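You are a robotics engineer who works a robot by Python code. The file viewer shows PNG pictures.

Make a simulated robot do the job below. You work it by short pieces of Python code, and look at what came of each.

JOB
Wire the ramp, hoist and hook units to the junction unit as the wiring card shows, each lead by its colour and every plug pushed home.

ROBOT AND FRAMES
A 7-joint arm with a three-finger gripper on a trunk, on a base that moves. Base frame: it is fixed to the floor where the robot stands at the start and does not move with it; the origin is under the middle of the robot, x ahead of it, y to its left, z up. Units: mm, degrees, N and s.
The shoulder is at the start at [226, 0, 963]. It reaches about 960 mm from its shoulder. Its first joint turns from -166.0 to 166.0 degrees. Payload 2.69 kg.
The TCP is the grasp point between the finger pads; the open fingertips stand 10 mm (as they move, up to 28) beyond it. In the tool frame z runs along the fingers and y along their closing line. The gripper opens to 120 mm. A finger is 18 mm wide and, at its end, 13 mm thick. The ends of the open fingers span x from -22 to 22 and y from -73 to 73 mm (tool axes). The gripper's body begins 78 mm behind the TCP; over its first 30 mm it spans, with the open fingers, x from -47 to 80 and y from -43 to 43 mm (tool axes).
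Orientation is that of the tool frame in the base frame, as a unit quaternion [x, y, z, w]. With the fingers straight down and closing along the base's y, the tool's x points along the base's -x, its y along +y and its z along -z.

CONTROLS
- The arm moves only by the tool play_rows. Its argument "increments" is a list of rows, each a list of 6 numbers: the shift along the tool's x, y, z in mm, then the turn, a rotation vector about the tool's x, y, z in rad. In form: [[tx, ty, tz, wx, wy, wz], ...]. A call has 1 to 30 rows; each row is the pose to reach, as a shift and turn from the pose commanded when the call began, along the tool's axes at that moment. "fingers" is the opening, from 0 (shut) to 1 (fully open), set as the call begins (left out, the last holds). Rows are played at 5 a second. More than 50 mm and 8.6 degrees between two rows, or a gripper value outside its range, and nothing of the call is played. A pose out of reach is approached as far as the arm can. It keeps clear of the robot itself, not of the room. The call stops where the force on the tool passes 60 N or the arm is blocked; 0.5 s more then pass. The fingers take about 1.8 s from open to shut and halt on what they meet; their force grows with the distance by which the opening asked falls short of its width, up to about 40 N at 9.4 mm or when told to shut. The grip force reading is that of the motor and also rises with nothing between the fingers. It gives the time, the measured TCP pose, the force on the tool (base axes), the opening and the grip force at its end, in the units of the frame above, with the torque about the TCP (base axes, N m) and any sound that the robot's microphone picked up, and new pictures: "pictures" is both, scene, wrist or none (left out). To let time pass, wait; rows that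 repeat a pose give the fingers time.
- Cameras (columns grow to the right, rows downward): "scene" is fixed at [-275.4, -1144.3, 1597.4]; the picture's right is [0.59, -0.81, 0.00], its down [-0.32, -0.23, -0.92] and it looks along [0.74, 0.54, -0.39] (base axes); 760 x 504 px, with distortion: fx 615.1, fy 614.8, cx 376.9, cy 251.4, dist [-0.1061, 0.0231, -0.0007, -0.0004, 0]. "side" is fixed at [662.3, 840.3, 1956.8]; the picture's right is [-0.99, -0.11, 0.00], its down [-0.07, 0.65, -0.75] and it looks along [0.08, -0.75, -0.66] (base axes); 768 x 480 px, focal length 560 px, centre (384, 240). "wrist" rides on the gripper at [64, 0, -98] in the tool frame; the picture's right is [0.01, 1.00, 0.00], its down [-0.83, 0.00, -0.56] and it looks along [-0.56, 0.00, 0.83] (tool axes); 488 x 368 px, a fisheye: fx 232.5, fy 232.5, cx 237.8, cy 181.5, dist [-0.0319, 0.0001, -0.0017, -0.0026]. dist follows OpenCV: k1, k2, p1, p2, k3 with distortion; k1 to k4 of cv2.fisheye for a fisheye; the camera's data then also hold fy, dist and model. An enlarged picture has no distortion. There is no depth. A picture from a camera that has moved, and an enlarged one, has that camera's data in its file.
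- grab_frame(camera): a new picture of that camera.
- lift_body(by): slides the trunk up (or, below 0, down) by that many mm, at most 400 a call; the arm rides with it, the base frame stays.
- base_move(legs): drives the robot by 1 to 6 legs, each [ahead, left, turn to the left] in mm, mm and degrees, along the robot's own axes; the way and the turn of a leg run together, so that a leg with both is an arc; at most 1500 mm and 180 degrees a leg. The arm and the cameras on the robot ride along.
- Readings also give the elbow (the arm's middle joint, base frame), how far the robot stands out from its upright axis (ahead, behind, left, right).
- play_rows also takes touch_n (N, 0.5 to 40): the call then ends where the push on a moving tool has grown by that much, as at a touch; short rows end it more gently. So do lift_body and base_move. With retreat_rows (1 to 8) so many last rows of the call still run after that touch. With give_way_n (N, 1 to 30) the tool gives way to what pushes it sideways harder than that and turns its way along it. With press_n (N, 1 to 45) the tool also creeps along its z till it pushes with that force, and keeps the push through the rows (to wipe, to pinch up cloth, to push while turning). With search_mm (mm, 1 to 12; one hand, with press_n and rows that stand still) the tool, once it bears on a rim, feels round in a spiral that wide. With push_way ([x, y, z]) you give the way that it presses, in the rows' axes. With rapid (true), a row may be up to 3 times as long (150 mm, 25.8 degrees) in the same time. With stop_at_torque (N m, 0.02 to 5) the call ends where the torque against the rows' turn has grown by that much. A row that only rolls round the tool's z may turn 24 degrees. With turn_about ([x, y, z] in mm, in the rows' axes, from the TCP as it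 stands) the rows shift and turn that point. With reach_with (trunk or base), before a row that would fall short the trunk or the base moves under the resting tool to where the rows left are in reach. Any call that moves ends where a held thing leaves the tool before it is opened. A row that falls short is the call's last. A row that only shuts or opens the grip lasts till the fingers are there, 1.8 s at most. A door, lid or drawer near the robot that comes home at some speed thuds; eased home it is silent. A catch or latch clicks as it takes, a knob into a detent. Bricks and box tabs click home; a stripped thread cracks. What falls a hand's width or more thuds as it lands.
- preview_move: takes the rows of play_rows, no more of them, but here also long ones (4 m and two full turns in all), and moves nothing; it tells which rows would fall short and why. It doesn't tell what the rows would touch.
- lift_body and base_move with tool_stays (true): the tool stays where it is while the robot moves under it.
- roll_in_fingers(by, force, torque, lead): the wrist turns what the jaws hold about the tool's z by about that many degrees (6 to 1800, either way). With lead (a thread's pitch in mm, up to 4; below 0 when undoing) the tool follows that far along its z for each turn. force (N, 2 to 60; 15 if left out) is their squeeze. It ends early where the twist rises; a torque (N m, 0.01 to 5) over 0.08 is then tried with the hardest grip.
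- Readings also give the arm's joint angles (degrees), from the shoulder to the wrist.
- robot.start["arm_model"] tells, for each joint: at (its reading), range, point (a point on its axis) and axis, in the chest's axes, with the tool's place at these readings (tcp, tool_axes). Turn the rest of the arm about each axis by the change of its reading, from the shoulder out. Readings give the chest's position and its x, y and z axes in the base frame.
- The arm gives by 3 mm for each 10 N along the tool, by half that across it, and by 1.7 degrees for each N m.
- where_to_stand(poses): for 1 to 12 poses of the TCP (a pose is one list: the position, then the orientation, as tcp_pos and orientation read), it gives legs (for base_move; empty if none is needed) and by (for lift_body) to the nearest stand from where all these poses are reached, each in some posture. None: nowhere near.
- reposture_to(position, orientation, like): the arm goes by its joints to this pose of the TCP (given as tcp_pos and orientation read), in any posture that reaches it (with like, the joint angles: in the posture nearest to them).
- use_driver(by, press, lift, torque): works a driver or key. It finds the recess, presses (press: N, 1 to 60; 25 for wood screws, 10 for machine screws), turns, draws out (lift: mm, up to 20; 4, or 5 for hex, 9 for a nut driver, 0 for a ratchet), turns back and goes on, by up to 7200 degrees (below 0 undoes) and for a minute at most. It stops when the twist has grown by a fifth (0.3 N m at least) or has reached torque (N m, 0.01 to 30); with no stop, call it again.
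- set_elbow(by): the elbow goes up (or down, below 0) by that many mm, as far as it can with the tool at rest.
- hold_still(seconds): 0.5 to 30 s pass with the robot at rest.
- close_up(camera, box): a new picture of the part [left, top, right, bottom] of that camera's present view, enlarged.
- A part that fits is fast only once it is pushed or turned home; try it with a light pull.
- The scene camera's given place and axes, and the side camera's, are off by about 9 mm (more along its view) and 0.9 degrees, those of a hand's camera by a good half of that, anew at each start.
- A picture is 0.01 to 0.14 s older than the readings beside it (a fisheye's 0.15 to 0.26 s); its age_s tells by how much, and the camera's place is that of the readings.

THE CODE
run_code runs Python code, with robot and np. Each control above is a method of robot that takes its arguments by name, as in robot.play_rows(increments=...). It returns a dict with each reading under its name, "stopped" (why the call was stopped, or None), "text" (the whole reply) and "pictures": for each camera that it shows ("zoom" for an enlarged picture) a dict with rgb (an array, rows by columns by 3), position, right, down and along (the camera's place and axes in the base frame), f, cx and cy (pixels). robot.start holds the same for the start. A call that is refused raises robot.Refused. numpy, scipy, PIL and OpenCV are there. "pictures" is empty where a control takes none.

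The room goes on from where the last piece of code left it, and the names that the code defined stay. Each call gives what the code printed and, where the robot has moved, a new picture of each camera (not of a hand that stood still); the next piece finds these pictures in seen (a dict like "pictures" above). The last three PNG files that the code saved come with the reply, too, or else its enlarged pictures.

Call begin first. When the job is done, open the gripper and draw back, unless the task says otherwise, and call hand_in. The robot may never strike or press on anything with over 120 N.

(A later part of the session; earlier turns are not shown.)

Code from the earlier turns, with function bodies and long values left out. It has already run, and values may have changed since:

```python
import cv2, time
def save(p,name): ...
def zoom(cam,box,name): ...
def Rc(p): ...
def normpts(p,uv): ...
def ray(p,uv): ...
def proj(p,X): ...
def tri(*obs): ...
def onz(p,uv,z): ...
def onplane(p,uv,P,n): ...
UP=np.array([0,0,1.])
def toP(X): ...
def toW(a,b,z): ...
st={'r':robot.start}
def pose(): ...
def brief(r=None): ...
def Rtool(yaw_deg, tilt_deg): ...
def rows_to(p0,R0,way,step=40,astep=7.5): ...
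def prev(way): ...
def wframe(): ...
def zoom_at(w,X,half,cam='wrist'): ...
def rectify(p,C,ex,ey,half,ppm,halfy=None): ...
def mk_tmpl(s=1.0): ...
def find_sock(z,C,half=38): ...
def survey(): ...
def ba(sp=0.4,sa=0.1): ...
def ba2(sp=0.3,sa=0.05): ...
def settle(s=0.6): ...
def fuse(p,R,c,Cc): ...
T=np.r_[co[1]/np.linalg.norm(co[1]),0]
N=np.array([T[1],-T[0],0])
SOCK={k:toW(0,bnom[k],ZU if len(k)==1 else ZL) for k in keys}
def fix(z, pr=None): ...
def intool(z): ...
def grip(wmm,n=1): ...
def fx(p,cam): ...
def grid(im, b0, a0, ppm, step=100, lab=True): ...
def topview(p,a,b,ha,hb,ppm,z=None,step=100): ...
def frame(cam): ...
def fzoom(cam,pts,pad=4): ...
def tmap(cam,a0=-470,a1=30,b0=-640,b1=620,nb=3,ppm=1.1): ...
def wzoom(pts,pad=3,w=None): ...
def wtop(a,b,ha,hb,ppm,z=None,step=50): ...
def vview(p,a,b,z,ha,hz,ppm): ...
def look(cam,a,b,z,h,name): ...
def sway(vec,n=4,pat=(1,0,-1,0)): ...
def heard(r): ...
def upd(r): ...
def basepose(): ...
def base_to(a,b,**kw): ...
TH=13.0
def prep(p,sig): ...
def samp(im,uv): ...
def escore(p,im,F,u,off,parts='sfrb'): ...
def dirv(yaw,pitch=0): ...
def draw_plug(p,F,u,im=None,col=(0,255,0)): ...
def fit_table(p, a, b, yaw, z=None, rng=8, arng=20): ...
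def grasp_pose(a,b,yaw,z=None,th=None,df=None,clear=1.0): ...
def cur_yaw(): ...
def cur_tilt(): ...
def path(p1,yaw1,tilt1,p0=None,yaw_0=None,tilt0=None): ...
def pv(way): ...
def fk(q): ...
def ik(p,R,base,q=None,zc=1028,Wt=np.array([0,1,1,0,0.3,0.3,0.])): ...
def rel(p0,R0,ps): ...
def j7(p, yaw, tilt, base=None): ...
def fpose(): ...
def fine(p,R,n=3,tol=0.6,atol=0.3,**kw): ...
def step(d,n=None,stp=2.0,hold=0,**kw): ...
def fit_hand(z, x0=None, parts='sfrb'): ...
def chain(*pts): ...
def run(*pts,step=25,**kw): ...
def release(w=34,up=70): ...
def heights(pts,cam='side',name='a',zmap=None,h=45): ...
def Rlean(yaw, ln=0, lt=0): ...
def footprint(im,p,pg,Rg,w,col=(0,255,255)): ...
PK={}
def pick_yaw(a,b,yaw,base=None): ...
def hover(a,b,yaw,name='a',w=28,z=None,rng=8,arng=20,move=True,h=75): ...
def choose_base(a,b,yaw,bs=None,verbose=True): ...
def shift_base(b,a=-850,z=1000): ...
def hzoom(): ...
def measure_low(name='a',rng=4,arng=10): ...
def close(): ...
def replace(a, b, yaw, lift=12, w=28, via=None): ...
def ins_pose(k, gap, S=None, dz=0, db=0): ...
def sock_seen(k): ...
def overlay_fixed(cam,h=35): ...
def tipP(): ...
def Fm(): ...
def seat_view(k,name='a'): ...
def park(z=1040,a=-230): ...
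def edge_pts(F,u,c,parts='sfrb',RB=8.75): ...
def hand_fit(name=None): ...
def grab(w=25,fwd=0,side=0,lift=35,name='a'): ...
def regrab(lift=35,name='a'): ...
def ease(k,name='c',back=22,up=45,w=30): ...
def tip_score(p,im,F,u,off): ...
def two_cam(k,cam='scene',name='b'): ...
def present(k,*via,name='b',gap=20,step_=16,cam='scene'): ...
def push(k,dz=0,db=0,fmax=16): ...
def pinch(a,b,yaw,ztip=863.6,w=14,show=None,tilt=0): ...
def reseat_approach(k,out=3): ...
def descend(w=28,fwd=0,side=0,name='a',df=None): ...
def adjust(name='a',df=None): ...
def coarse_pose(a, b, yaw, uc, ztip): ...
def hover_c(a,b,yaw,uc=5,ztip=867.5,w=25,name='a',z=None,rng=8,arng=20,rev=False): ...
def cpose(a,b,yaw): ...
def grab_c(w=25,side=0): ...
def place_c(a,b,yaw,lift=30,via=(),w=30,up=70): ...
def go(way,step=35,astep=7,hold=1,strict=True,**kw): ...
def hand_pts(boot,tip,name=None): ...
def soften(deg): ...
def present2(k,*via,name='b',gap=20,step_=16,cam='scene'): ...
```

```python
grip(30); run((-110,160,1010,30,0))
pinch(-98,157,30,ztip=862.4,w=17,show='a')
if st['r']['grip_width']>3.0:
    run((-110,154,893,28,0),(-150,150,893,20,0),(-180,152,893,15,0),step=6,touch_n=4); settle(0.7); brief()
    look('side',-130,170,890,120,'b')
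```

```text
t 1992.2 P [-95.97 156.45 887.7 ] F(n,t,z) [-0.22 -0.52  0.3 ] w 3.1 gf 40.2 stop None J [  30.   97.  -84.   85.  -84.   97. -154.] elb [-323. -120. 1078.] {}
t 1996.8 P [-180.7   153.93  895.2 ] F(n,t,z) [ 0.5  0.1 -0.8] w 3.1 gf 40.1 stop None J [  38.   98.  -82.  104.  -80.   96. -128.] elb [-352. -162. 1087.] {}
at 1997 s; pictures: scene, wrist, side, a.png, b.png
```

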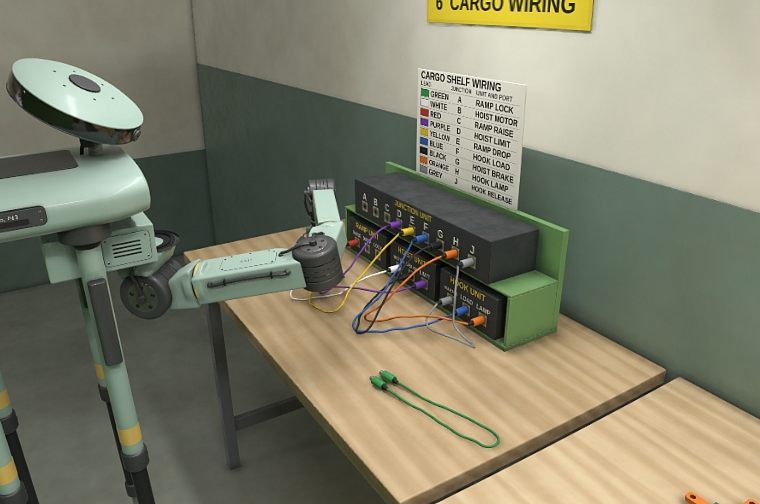

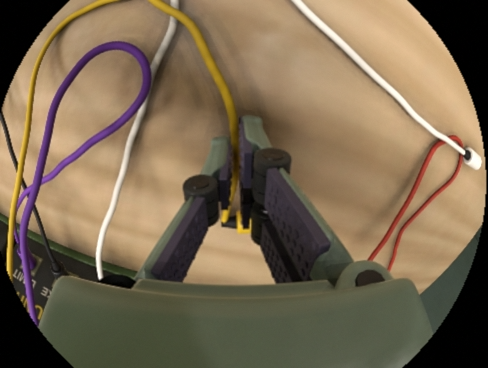

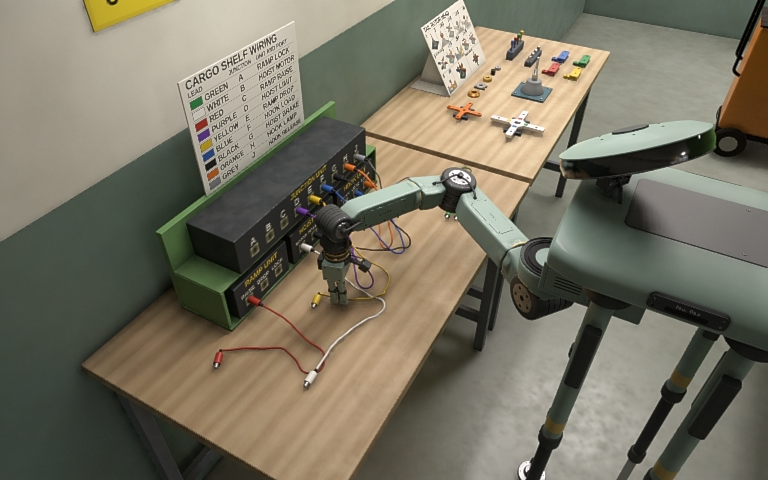

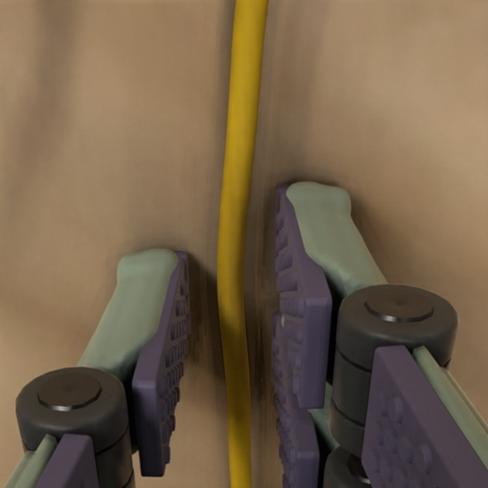

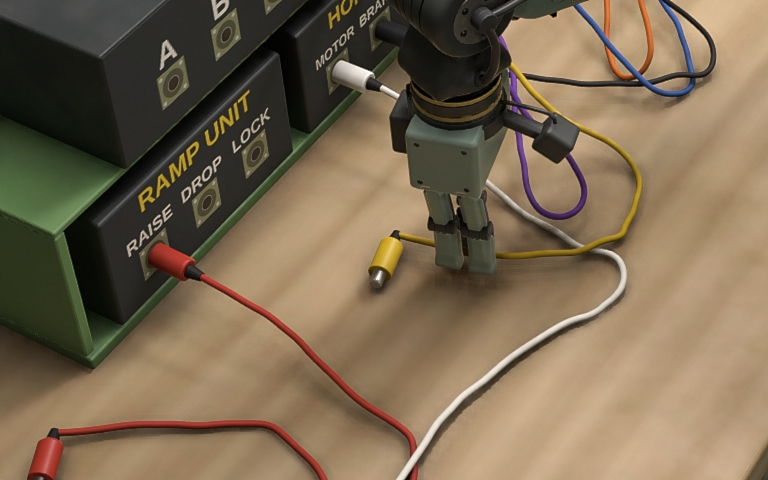

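```python
release(22,110); grip(100); run((-180,190,1030,-75,0)); settle(0.7)
save(wtop(-190,230,130,190,2.5,step=20),'a.png')
```

```text
at 2006 s; pictures: scene, wrist, side, a.png
```

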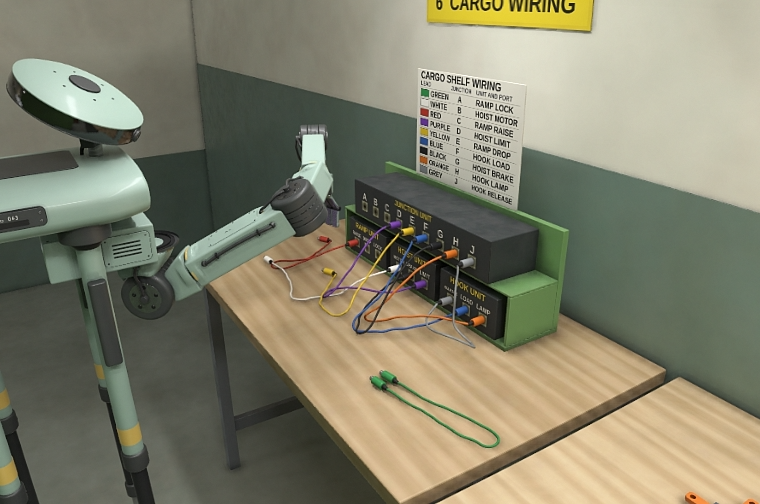

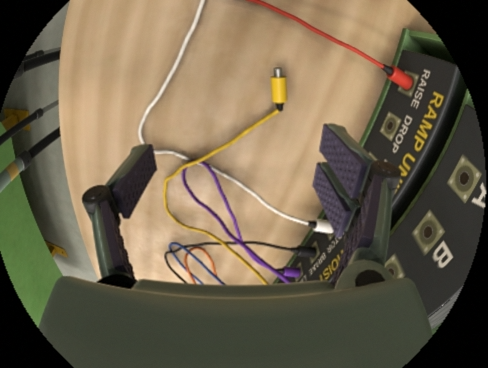

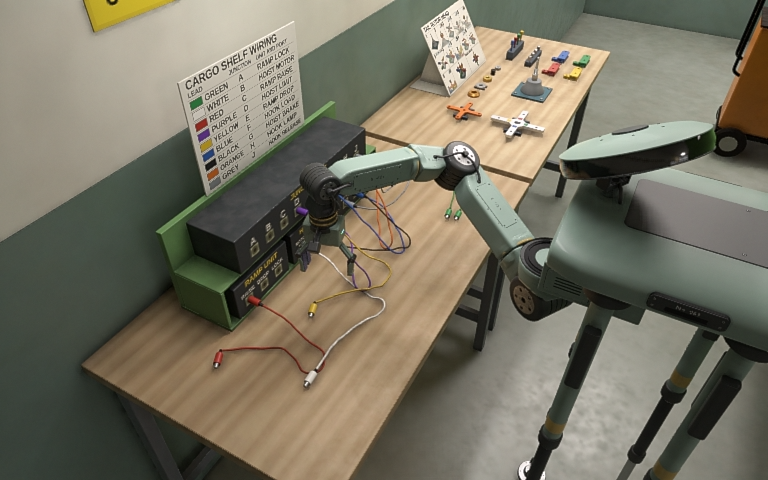

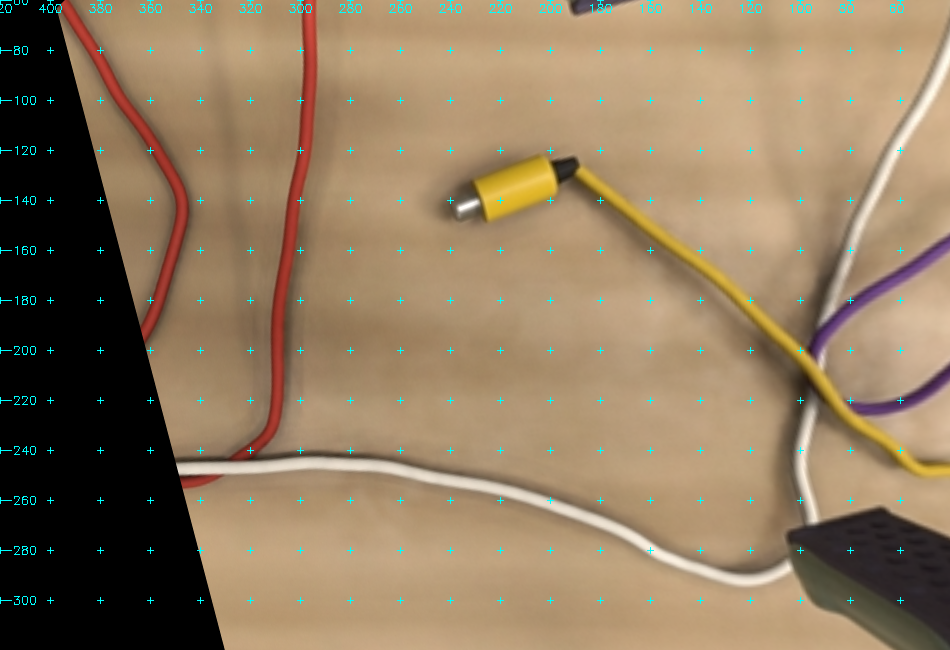

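```python
hover_c(-135,214,111,uc=5,ztip=864.3,w=25,rev=True)
```

```text
plug [-135.44  214.89 -250.11] 5.16
t 2009.6 P [-136.97  219.11  967.1 ] F(n,t,z) [-0.22 -0.52  0.  ] w 46.1 gf 0.1 stop None J [ 25. 110. -86.  86. -70.  95. -49.] elb [-333.  -85. 1156.] {}
at 2010 s; pictures: scene, wrist, side, a.png
```

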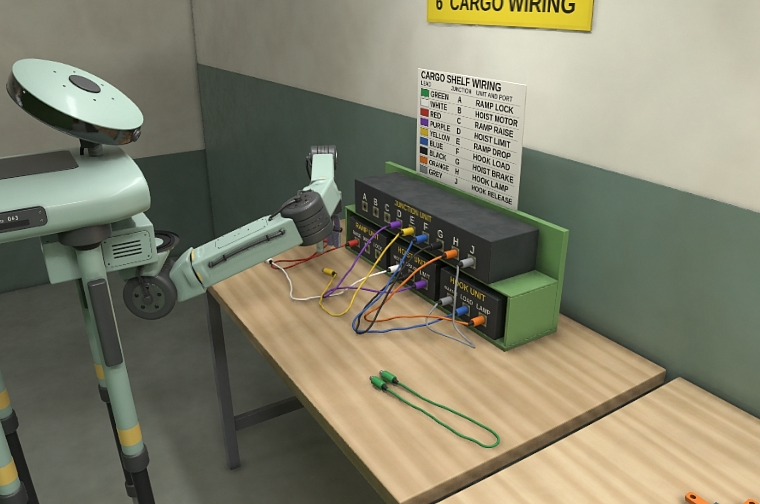

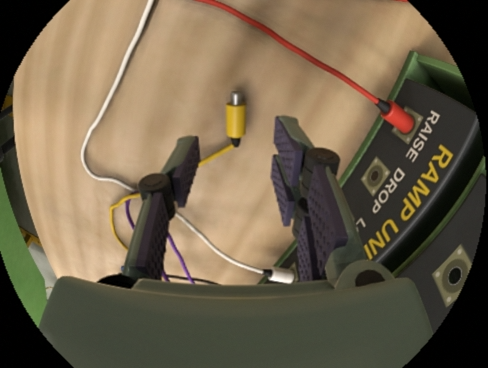

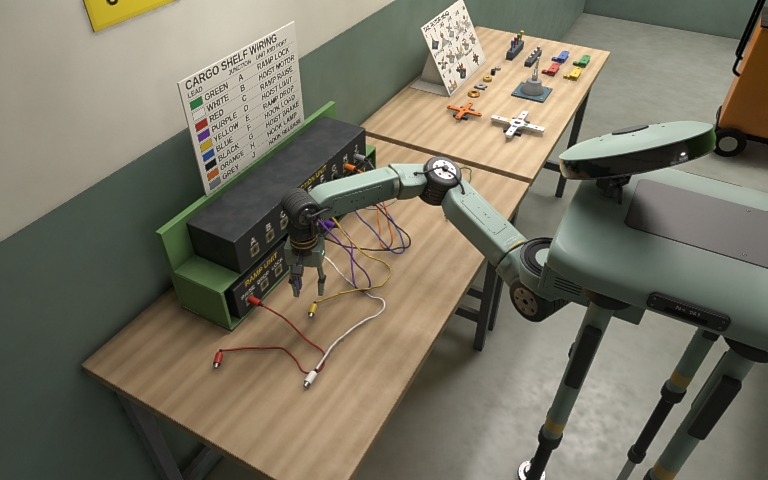

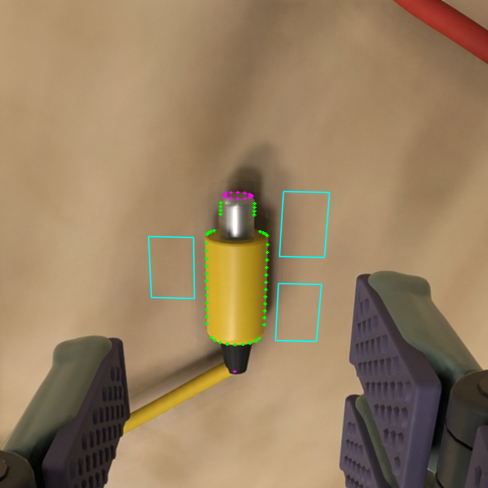

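```python
grab_c(25)
place_c(-120,217,-322,lift=10)
run((-140,210,990,-60,5),(-140,205,985,38,TH))
hover(-120,217,38,w=25,rng=16,arng=40)
```

```text
closed 18.2 40.0
plug [-120.08  218.1    57.52] 5.5
t 2034.8 P [-131.99  206.35  968.7 ] F(n,t,z) [0.01 0.76 0.4 ] w 45.5 gf 0.0 stop None J [  33.  100.  -74.   97.  -84.   93. -152.] elb [-338. -132. 1104.] {}
at 2035 s; pictures: scene, wrist, side, a.png
```

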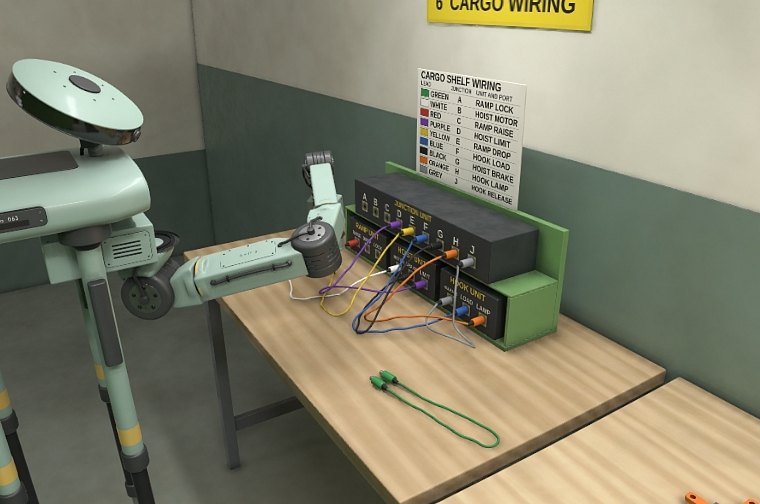

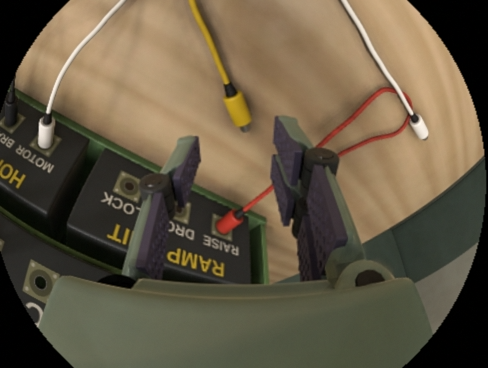

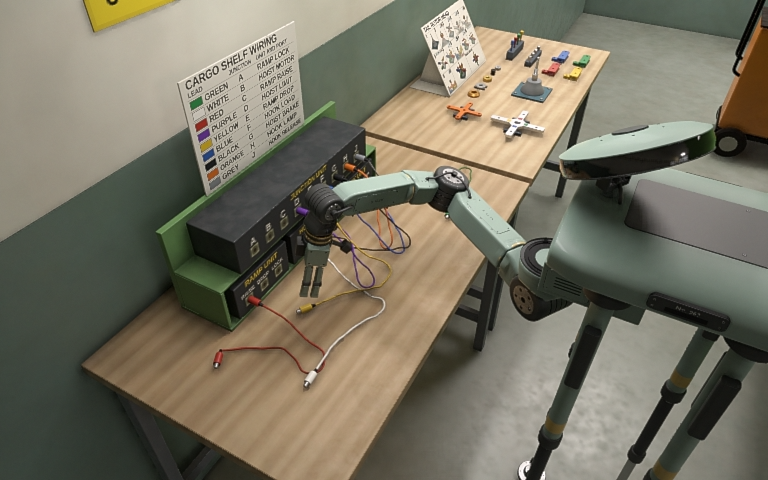

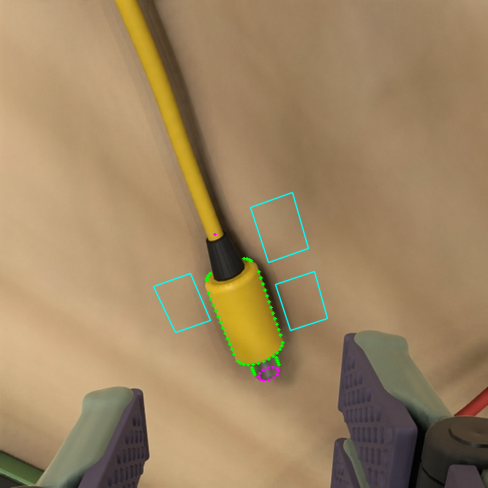

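```python
print([j['range'] for j in robot.start['arm_model']['joints']] if 'joints' in robot.start['arm_model'] else robot.start['arm_model'].keys())
for bb in (30,-40,-100,-160):
    pg,Rg=grasp_pose(-120,218,57.5); q,e,el=j7(pg,57.5,TH,(-880,bb)); p2,R2=ins_pose('drop',0); q2,e2,el2=j7(p2,0,TH,(-880,bb)); print(bb,np.round(q),round(e),np.round(el),np.round(q2),round(e2))
```

```text
dict_keys(['at', 'range', 'point', 'axis', 'slides', 'tcp', 'tool_axes'])
30 [  34.   92.  -78.   98.  -88.   89. -173.] 0 [-337. -143. 1046.] [  18.   95.  -76.   76.  -99.   97. -123.] 0
-40 [  24.   91.  -78.   93.  -90.   90. -168.] 0 [-312. -156. 1044.] [   8.   95.  -76.   68. -102.   98. -122.] 0
-100 [  15.   91.  -77.   87.  -93.   90. -166.] 0 [-298. -162. 1043.] [  -2.   95.  -76.   58. -104.   98. -122.] 0
-160 [   6.   91.  -77.   79.  -95.   91. -165.] 0 [-293. -164. 1042.] [ -14.   96.  -75.   43. -108.   97. -126.] 0
at 2035 s; pictures: none, as the robot has not moved
```

```python
print(robot.start['arm_model']['range']); print([l for l in st['r']['text'].split('\n') if 'joint' in l])
pg,Rg=grasp_pose(*PK['x']); print(pv([(pg+UP*60,Rg),(pg+UP*20,Rg),(pg,Rg)]))
```

```text
[[-164.0, 164.0], [-66.0, 124.0], [-147.0, 147.0], [2.0, 147.0], [-164.0, 164.0], [-115.0, 115.0], [-172.0, 172.0]]
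['joint angles: [32.7, 100.3, -74.2, 96.8, -83.6, 92.7, -152.0]']
True
at 2035 s; pictures: scene, wrist, side
```

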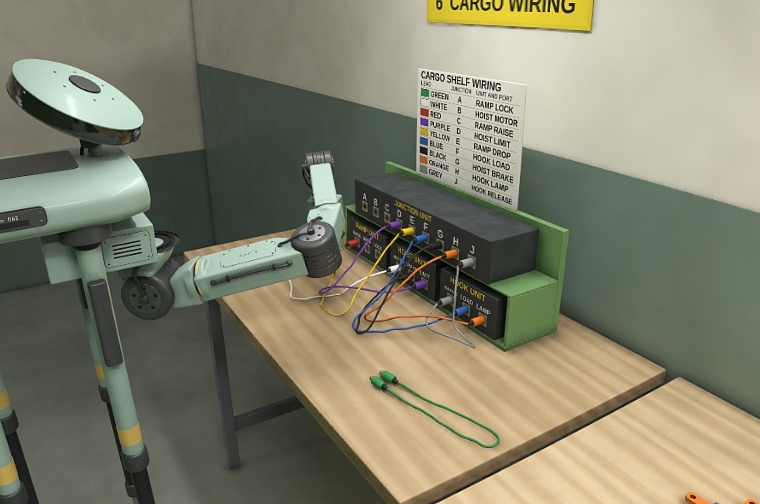

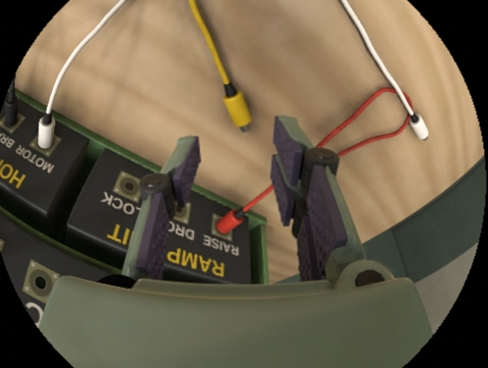

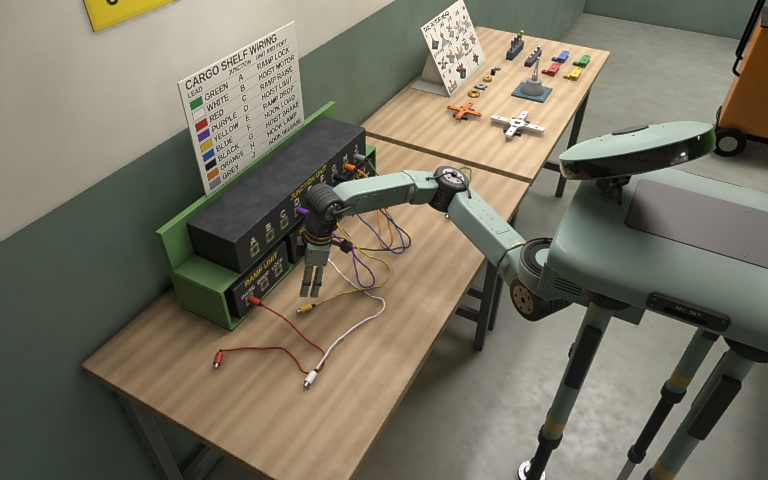

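```python
step(UP*30,stp=15); base_to(-860,-85,tool_stays=True); settle(0.5); brief()
pg,Rg=grasp_pose(-120,218,57.5); run((pg+UP*75,57.5,TH)); settle(0.7)
hover(-120,218,57.5,w=25,move=False)
```

```text
base [-858.8  -81.7    0.1] None
t 2039.0 P [-130.29  208.25  999.  ] F(n,t,z) [ 0.35 -0.07  0.  ] w 45.5 gf 0.1 stop None J [  17.  105.  -76.   88.  -82.   94. -144.] elb [-293. -149. 1130.] {}
plug [-120.78  218.01   57.4 ] 5.33
t 2040.6 P [-127.53  206.04  968.3 ] F(n,t,z) [-0.65 -1.03 -0.4 ] w 45.5 gf 0.1 stop None J [  18.  101.  -76.   89.  -83.   92. -164.] elb [-288. -161. 1104.] {}
at 2041 s; pictures: scene, wrist, side, a.png
```

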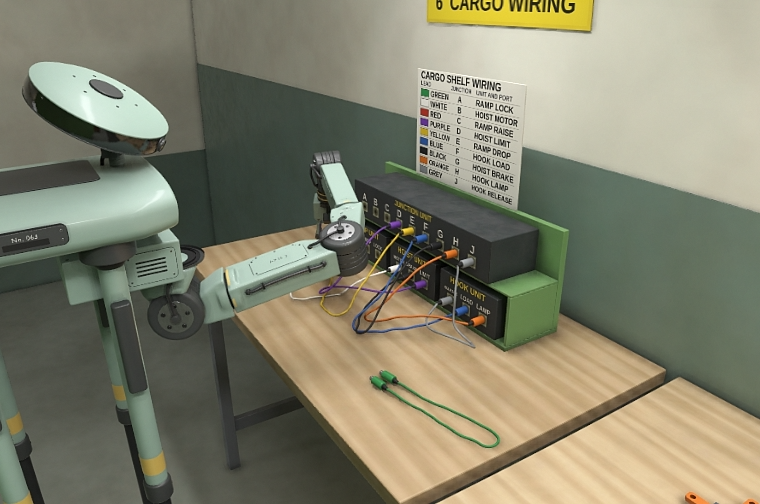

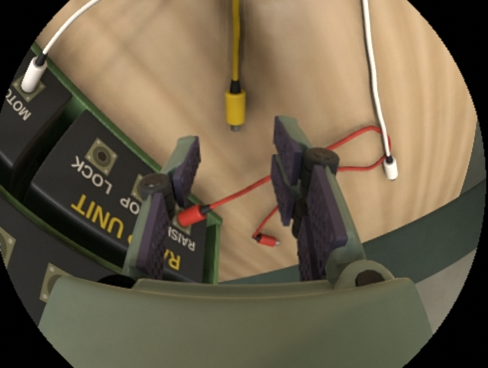

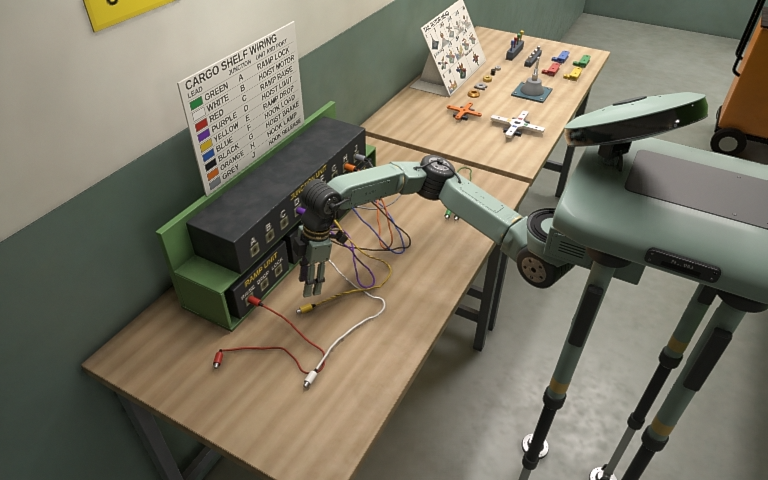

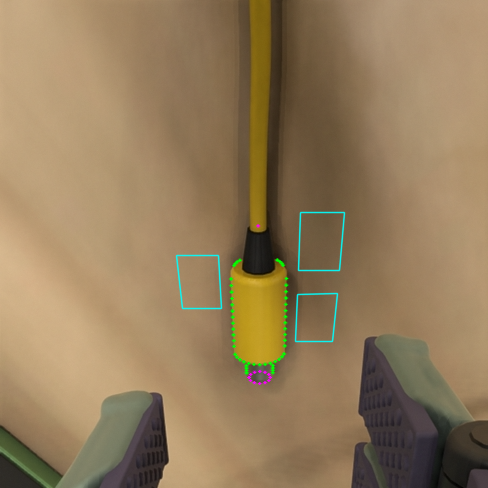

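```python
grab(25,lift=50)
run((-140,220,975,0,TH),step=12,touch_n=5)
base_to(-870,280,tool_stays=True); settle(0.5); brief()
```

```text
table felt -0.5 [ 0.02 -0.38  0.07]
plug [-120.48  217.79   57.3 ] 4.94 F [-22.08  -0.78  28.54] u [-0.97  0.    0.23] df 28.0 tcp z 893.4
plug [-120.13  218.64   57.38] 4.9 F [-23.64   0.04  29.7 ] u [-0.97  0.    0.23] df 29.8 tcp z 894.2
closed 17.8 39.8
in hand [0.5  0.46 0.19] 4.03 [-24.13   1.06  29.81]
base [-868.6  280.5   -0.2] None
t 2068.7 P [-140.97  219.61  975.3 ] F(n,t,z) [ 0.18  0.08 -0.1 ] w 17.8 gf 40.3 stop None J [  62.  100.  -72.  107.  -84.   95. -134.] elb [-452.  -17. 1104.] {}
at 2069 s; pictures: scene, wrist, side, a.png
```

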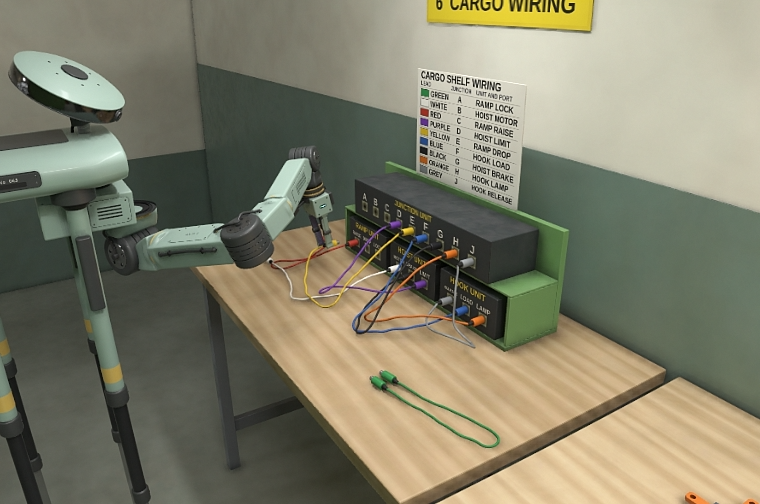

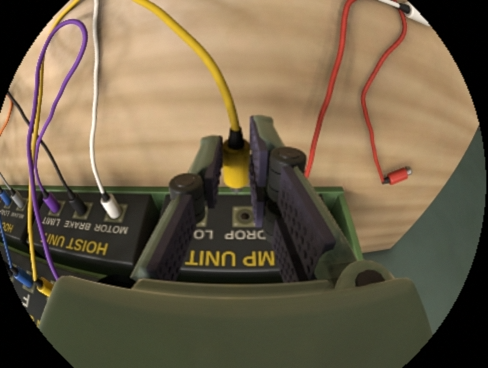

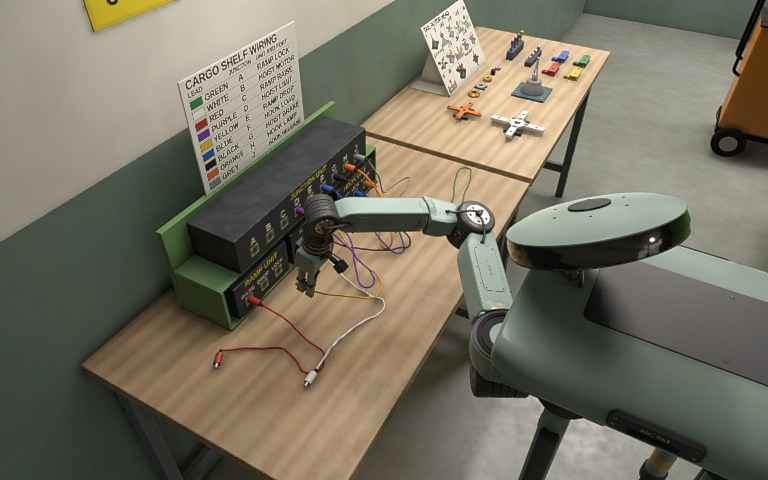

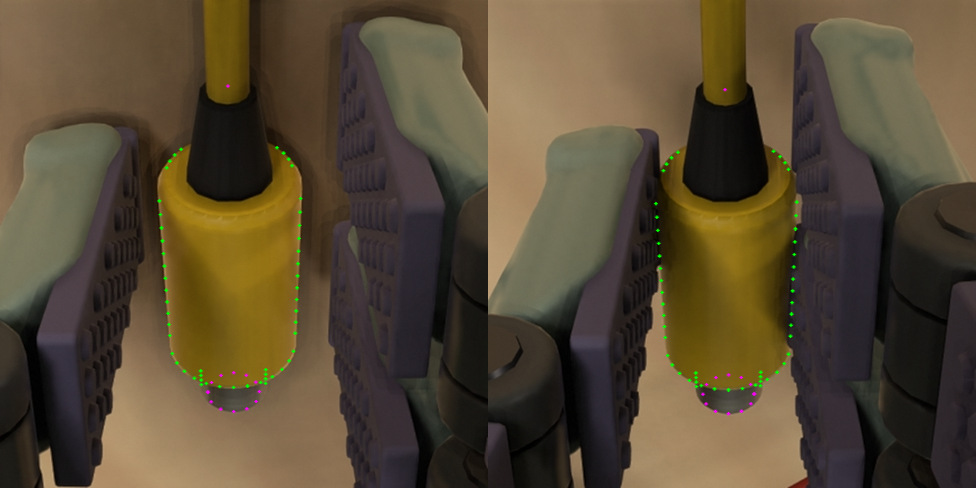

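```python
present('drop',(-90,229,965,0,TH))
```

```text
in hand [0.49 0.32 0.24] 5.95 [-24.12   0.92  29.81]
t 2074.0 P [-60.78 227.83 931.  ] F(n,t,z) [-0.2 -0.3 -0.5] w 17.8 gf 40.1 stop None J [  52.   98.  -79.   93.  -90.   91. -138.] elb [-400.   22. 1090.] {}
socket ok True 0.82 t 0.8 score 5.19 3.41 true-read (a,b,z) [0.58 0.86 0.1 ]
at 2074 s; pictures: scene, wrist, side, b.png
```

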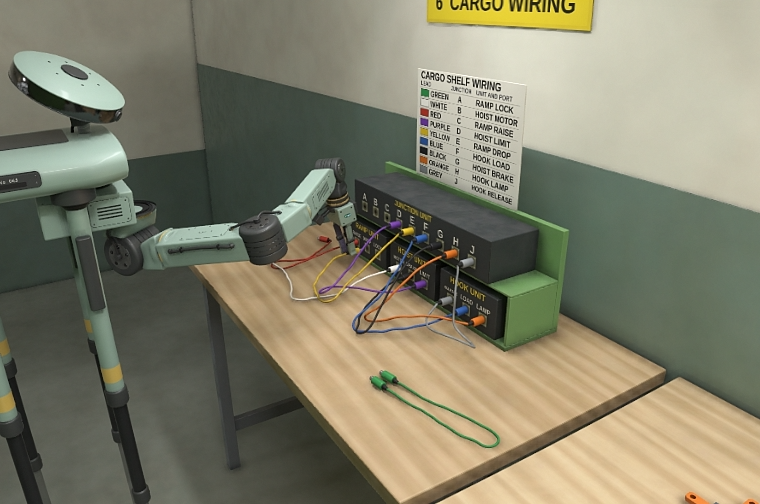

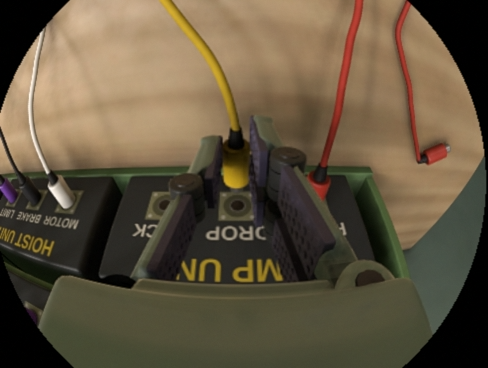

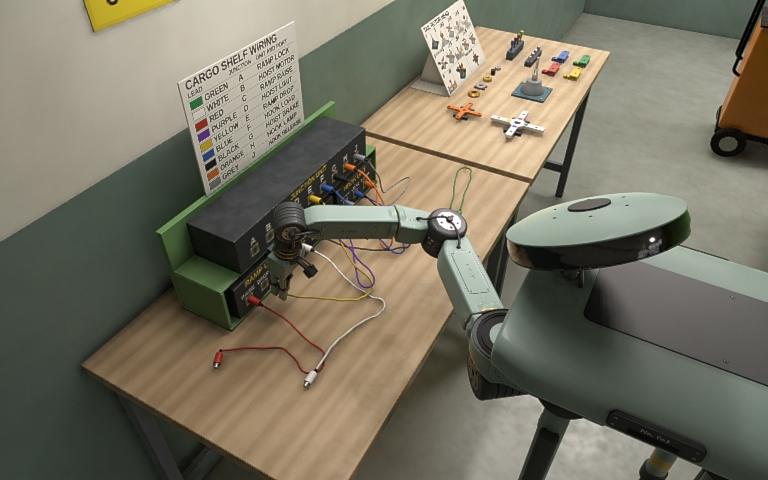

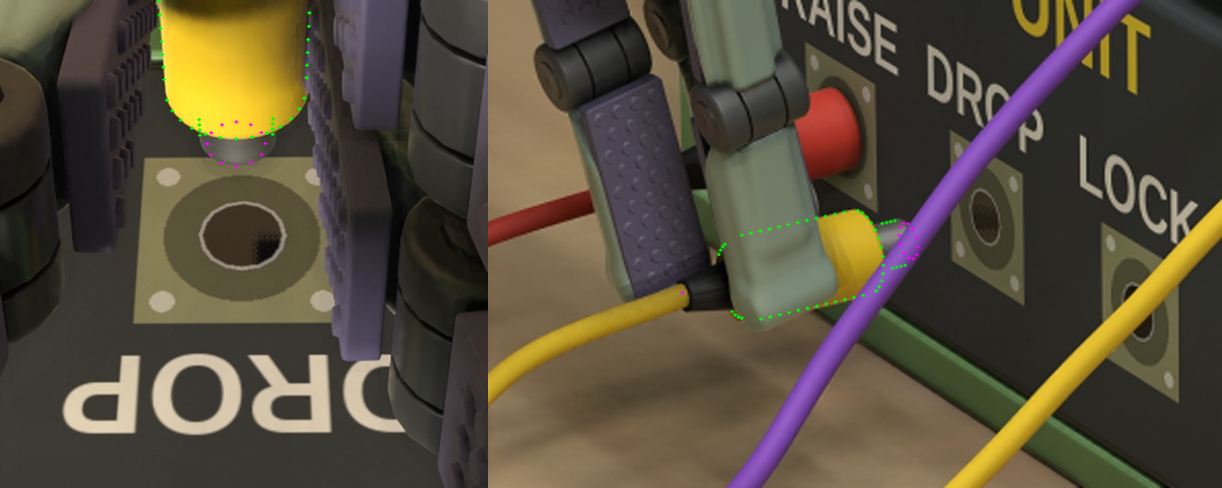

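```python
if push('drop'): ease('drop')
```

```text
tip [-4.56  0.62 -1.09]
tip [-0.47 -0.16 -1.9 ] [-2.12  0.42  0.  ] True
NOT ENTERED
at 2080 s; pictures: scene, wrist, side
```

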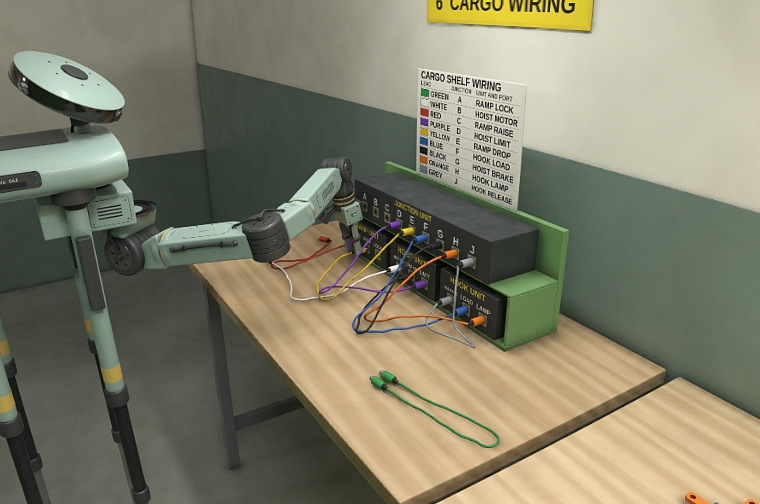

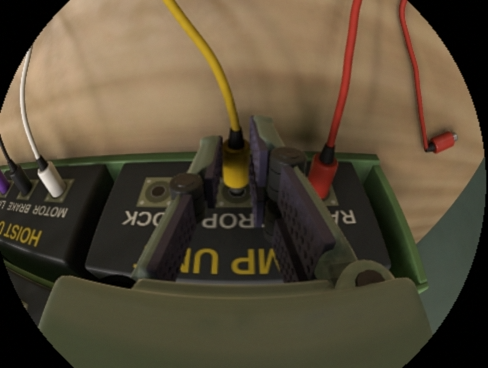

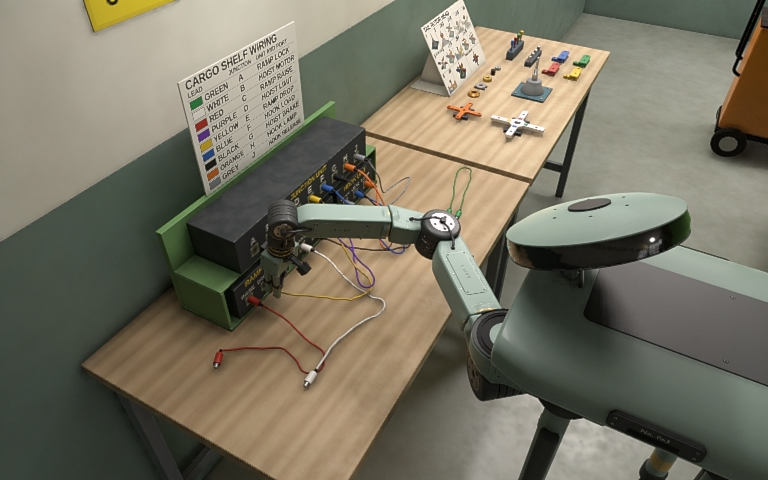

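```python
S=SOCK['drop']
z=wzoom([S+N*i*10+T*j*20+UP*l*18 for i in(-2,1) for j in(-1,1) for l in(-1,1)])
zs=fzoom('scene',[S-N*8+N*i*22+T*j*15+UP*l*15 for i in(-1,1) for j in(-1,1) for l in(-1,1)])
save(np.hstack([z['rgb'],cv2.resize(zs['rgb'],(734,488))]) if z['rgb'].shape[0]==488 else z['rgb'],'a.png'); brief()
```

```text
t 2080.2 P [-41.71 228.07 930.8 ] F(n,t,z) [-2.12  0.42  0.  ] w 17.8 gf 39.8 stop stopped in row 10: the force on the tool changed by as much as was asked; the commanded pose now lies on the row's line, as far along as the tool got J [  50.   98.  -80.   88.  -90.   91. -141.] elb [-387.   31. 1090.] {}
at 2080 s; pictures: a.png
```

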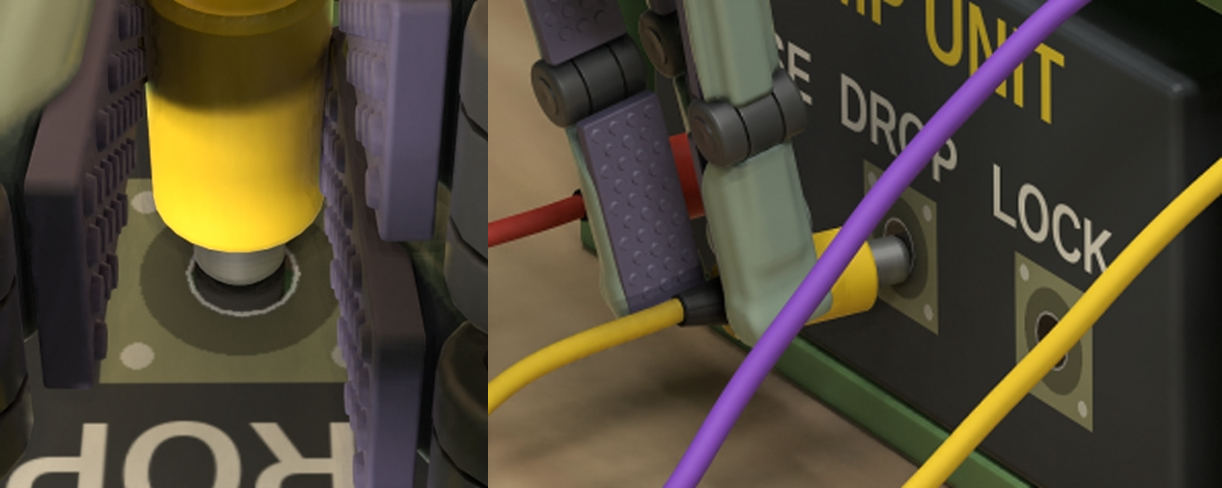

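```python
step(-N*6,stp=2); settle(0.5)
if push('drop',dz=1.4,db=0.2): ease('drop')
```

```text
tip [-4.48  0.41  1.89]
tip [4.02 0.24 1.53] [-3.59  0.61 -0.58] False
tip [7.   0.17 1.92] [-11.74   0.15  -0.11] False
tip [8.5  0.73 1.16] [-10.17  -0.96  -0.67] False
   >> heard: snap
tip [9.93 0.43 0.88] [-10.14   0.66  -0.31] False
tip [11.06  0.58  1.77] [-11.99   0.16  -0.69] False
tip [10.71  0.73  1.6 ] [-16.14  -0.79  -0.81] False
snap True
pull [11.08 -0.33  2.09] [ 3.59  0.63 -2.29]
t 2104.8 P [ -91.26  229.78 1008.9 ] F(n,t,z) [ 0.57  0.45 -1.3 ] w 30.5 gf 0.1 stop None J [  55.  104.  -72.   94.  -83.   96. -138.] elb [-417.   14. 1130.] {}
at 2105 s; pictures: scene, wrist, side, c.png
```

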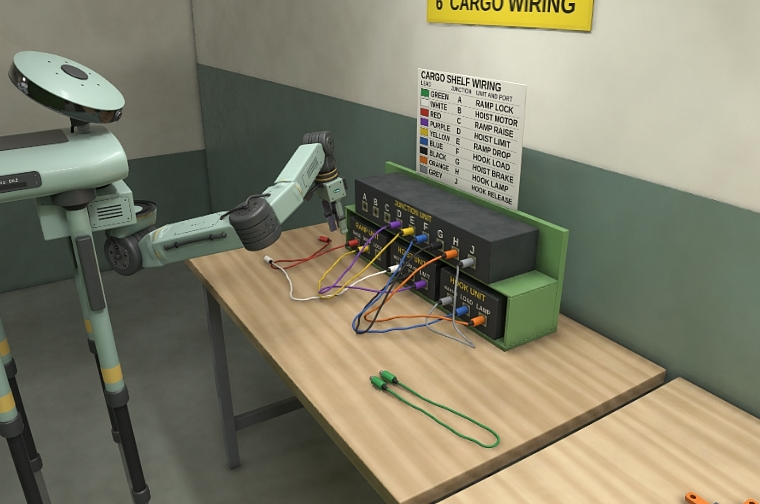

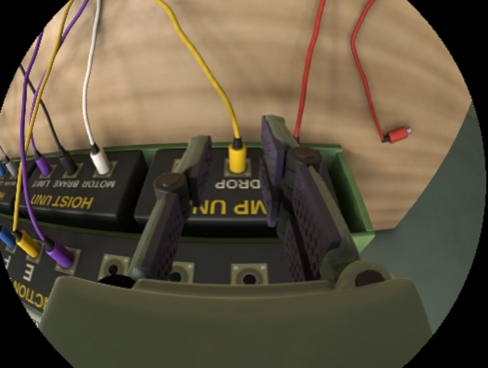

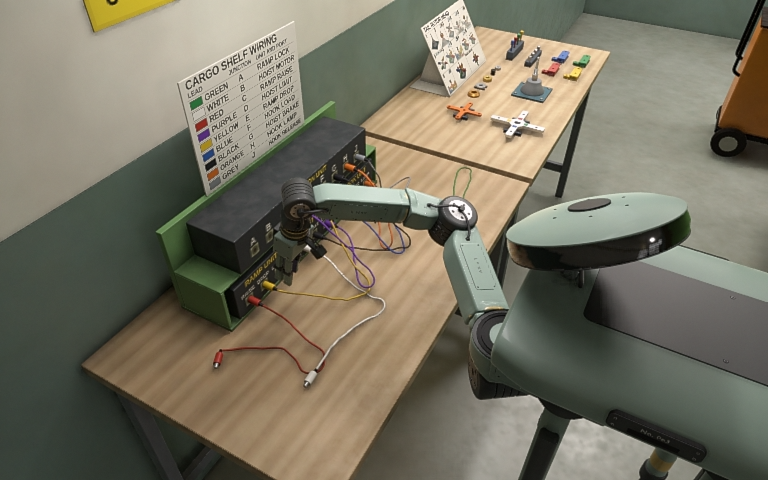

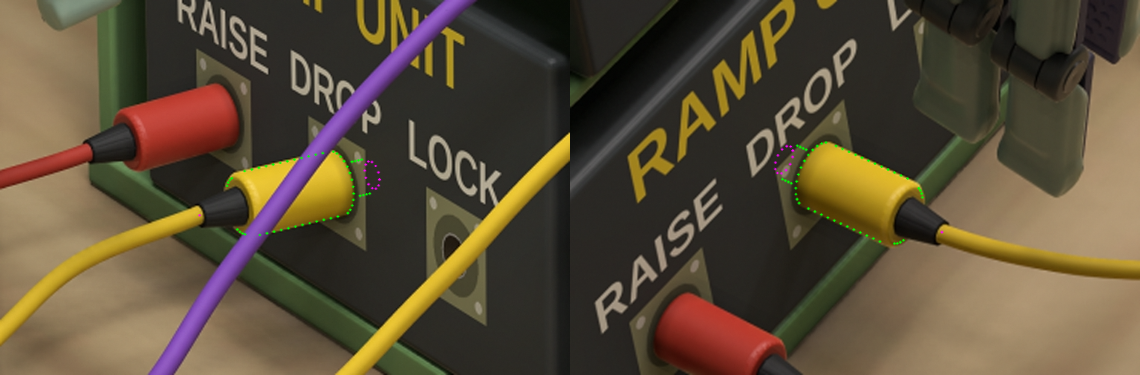

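```python
run((-200,230,1080,0,TH),(-330,250,1100,-90,0)); base_to(-900,-400); grip(100)
run((-300,-480,1050,-90,0)); settle(0.7); brief()
save(wtop(-290,-470,90,160,3.0,step=20),'a.png')
```

```text
base [-898.2 -402.9    0.1] None
t 2118.7 P [-299.11 -481.98 1047.8 ] F(n,t,z) [-0.29 -0.34  0.3 ] w 100.5 gf 0.0 stop None J [ 74. 110. -62. 112. -60. 106. -42.] elb [-551. -711. 1169.] {}
at 2119 s; pictures: scene, wrist, side, a.png
```

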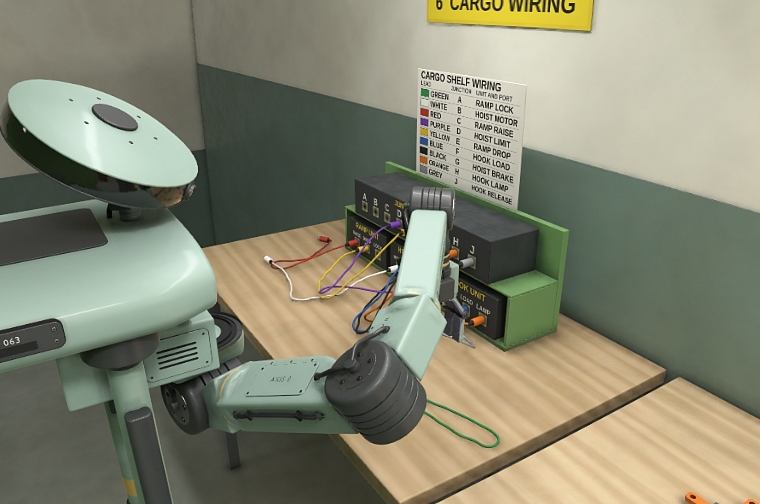

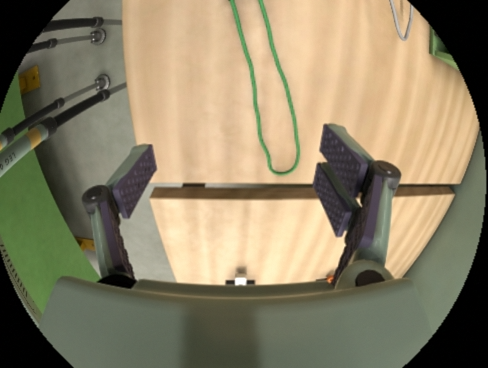

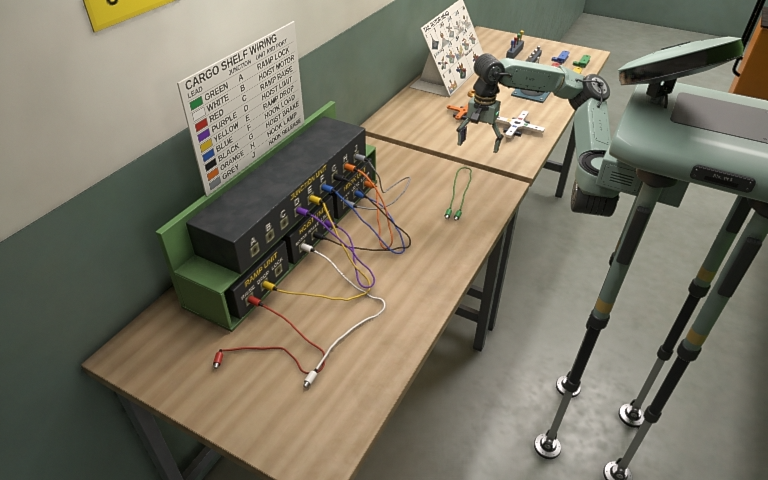

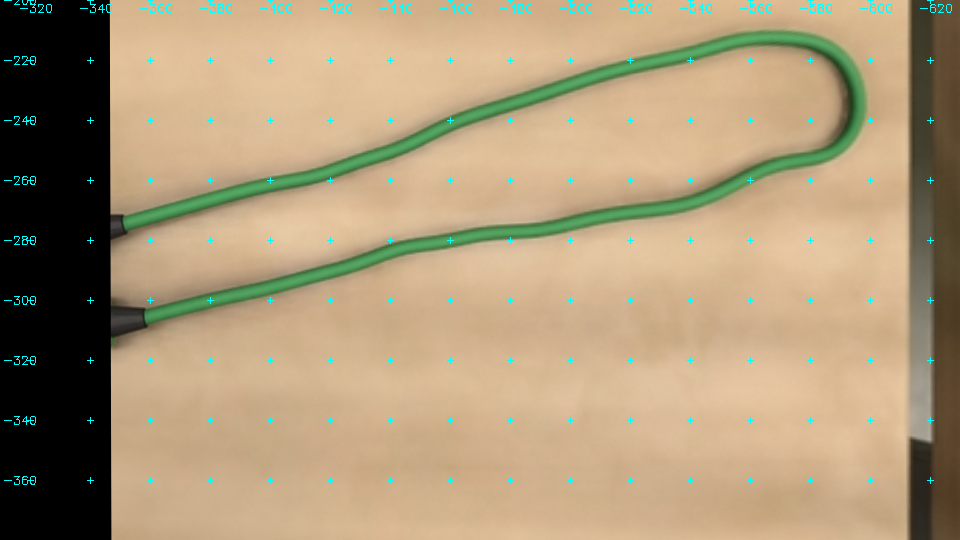

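```python
grip(30); run((-270,-540,1030,-170,0),(-260,-560,1000,-249,0))
pinch(-260,-560,-249,ztip=862.2,w=16,show='a')
if st['r']['grip_width']>2.9:
    way=[(toW(-262,-545,960),Rlean(-249,0)),(toW(-270,-490,1070),Rlean(-249,8)),(toW(-275,-440,1170),Rlean(-249,24)),(toW(-270,-410,1260),Rlean(-249,38))]
    if pv(way): go(way,step=12,touch_n=5)
    settle(1.5); brief()
    D_=look('side',-270,-400,1000,170,'b'); S_=look('scene',-270,-400,980,160,'c')
```

```text
t 2135.2 P [-258.97 -560.27  888.5 ] F(n,t,z) [0.11 0.26 0.1 ] w 3.1 gf 39.3 stop None J [ 80. 106. -86. 114. -74.  87. 104.] elb [-575. -734. 1132.] {}
t 2154.1 P [-270.16 -409.4  1259.8 ] F(n,t,z) [-0.3 -1.1 -0.2] w 3.1 gf 39.9 stop None J [ 68. 119. -37. 106. -75. 103. 123.] elb [-541. -673. 1232.] {}
at 2154 s; pictures: scene, wrist, side, a.png, b.png, c.png
```

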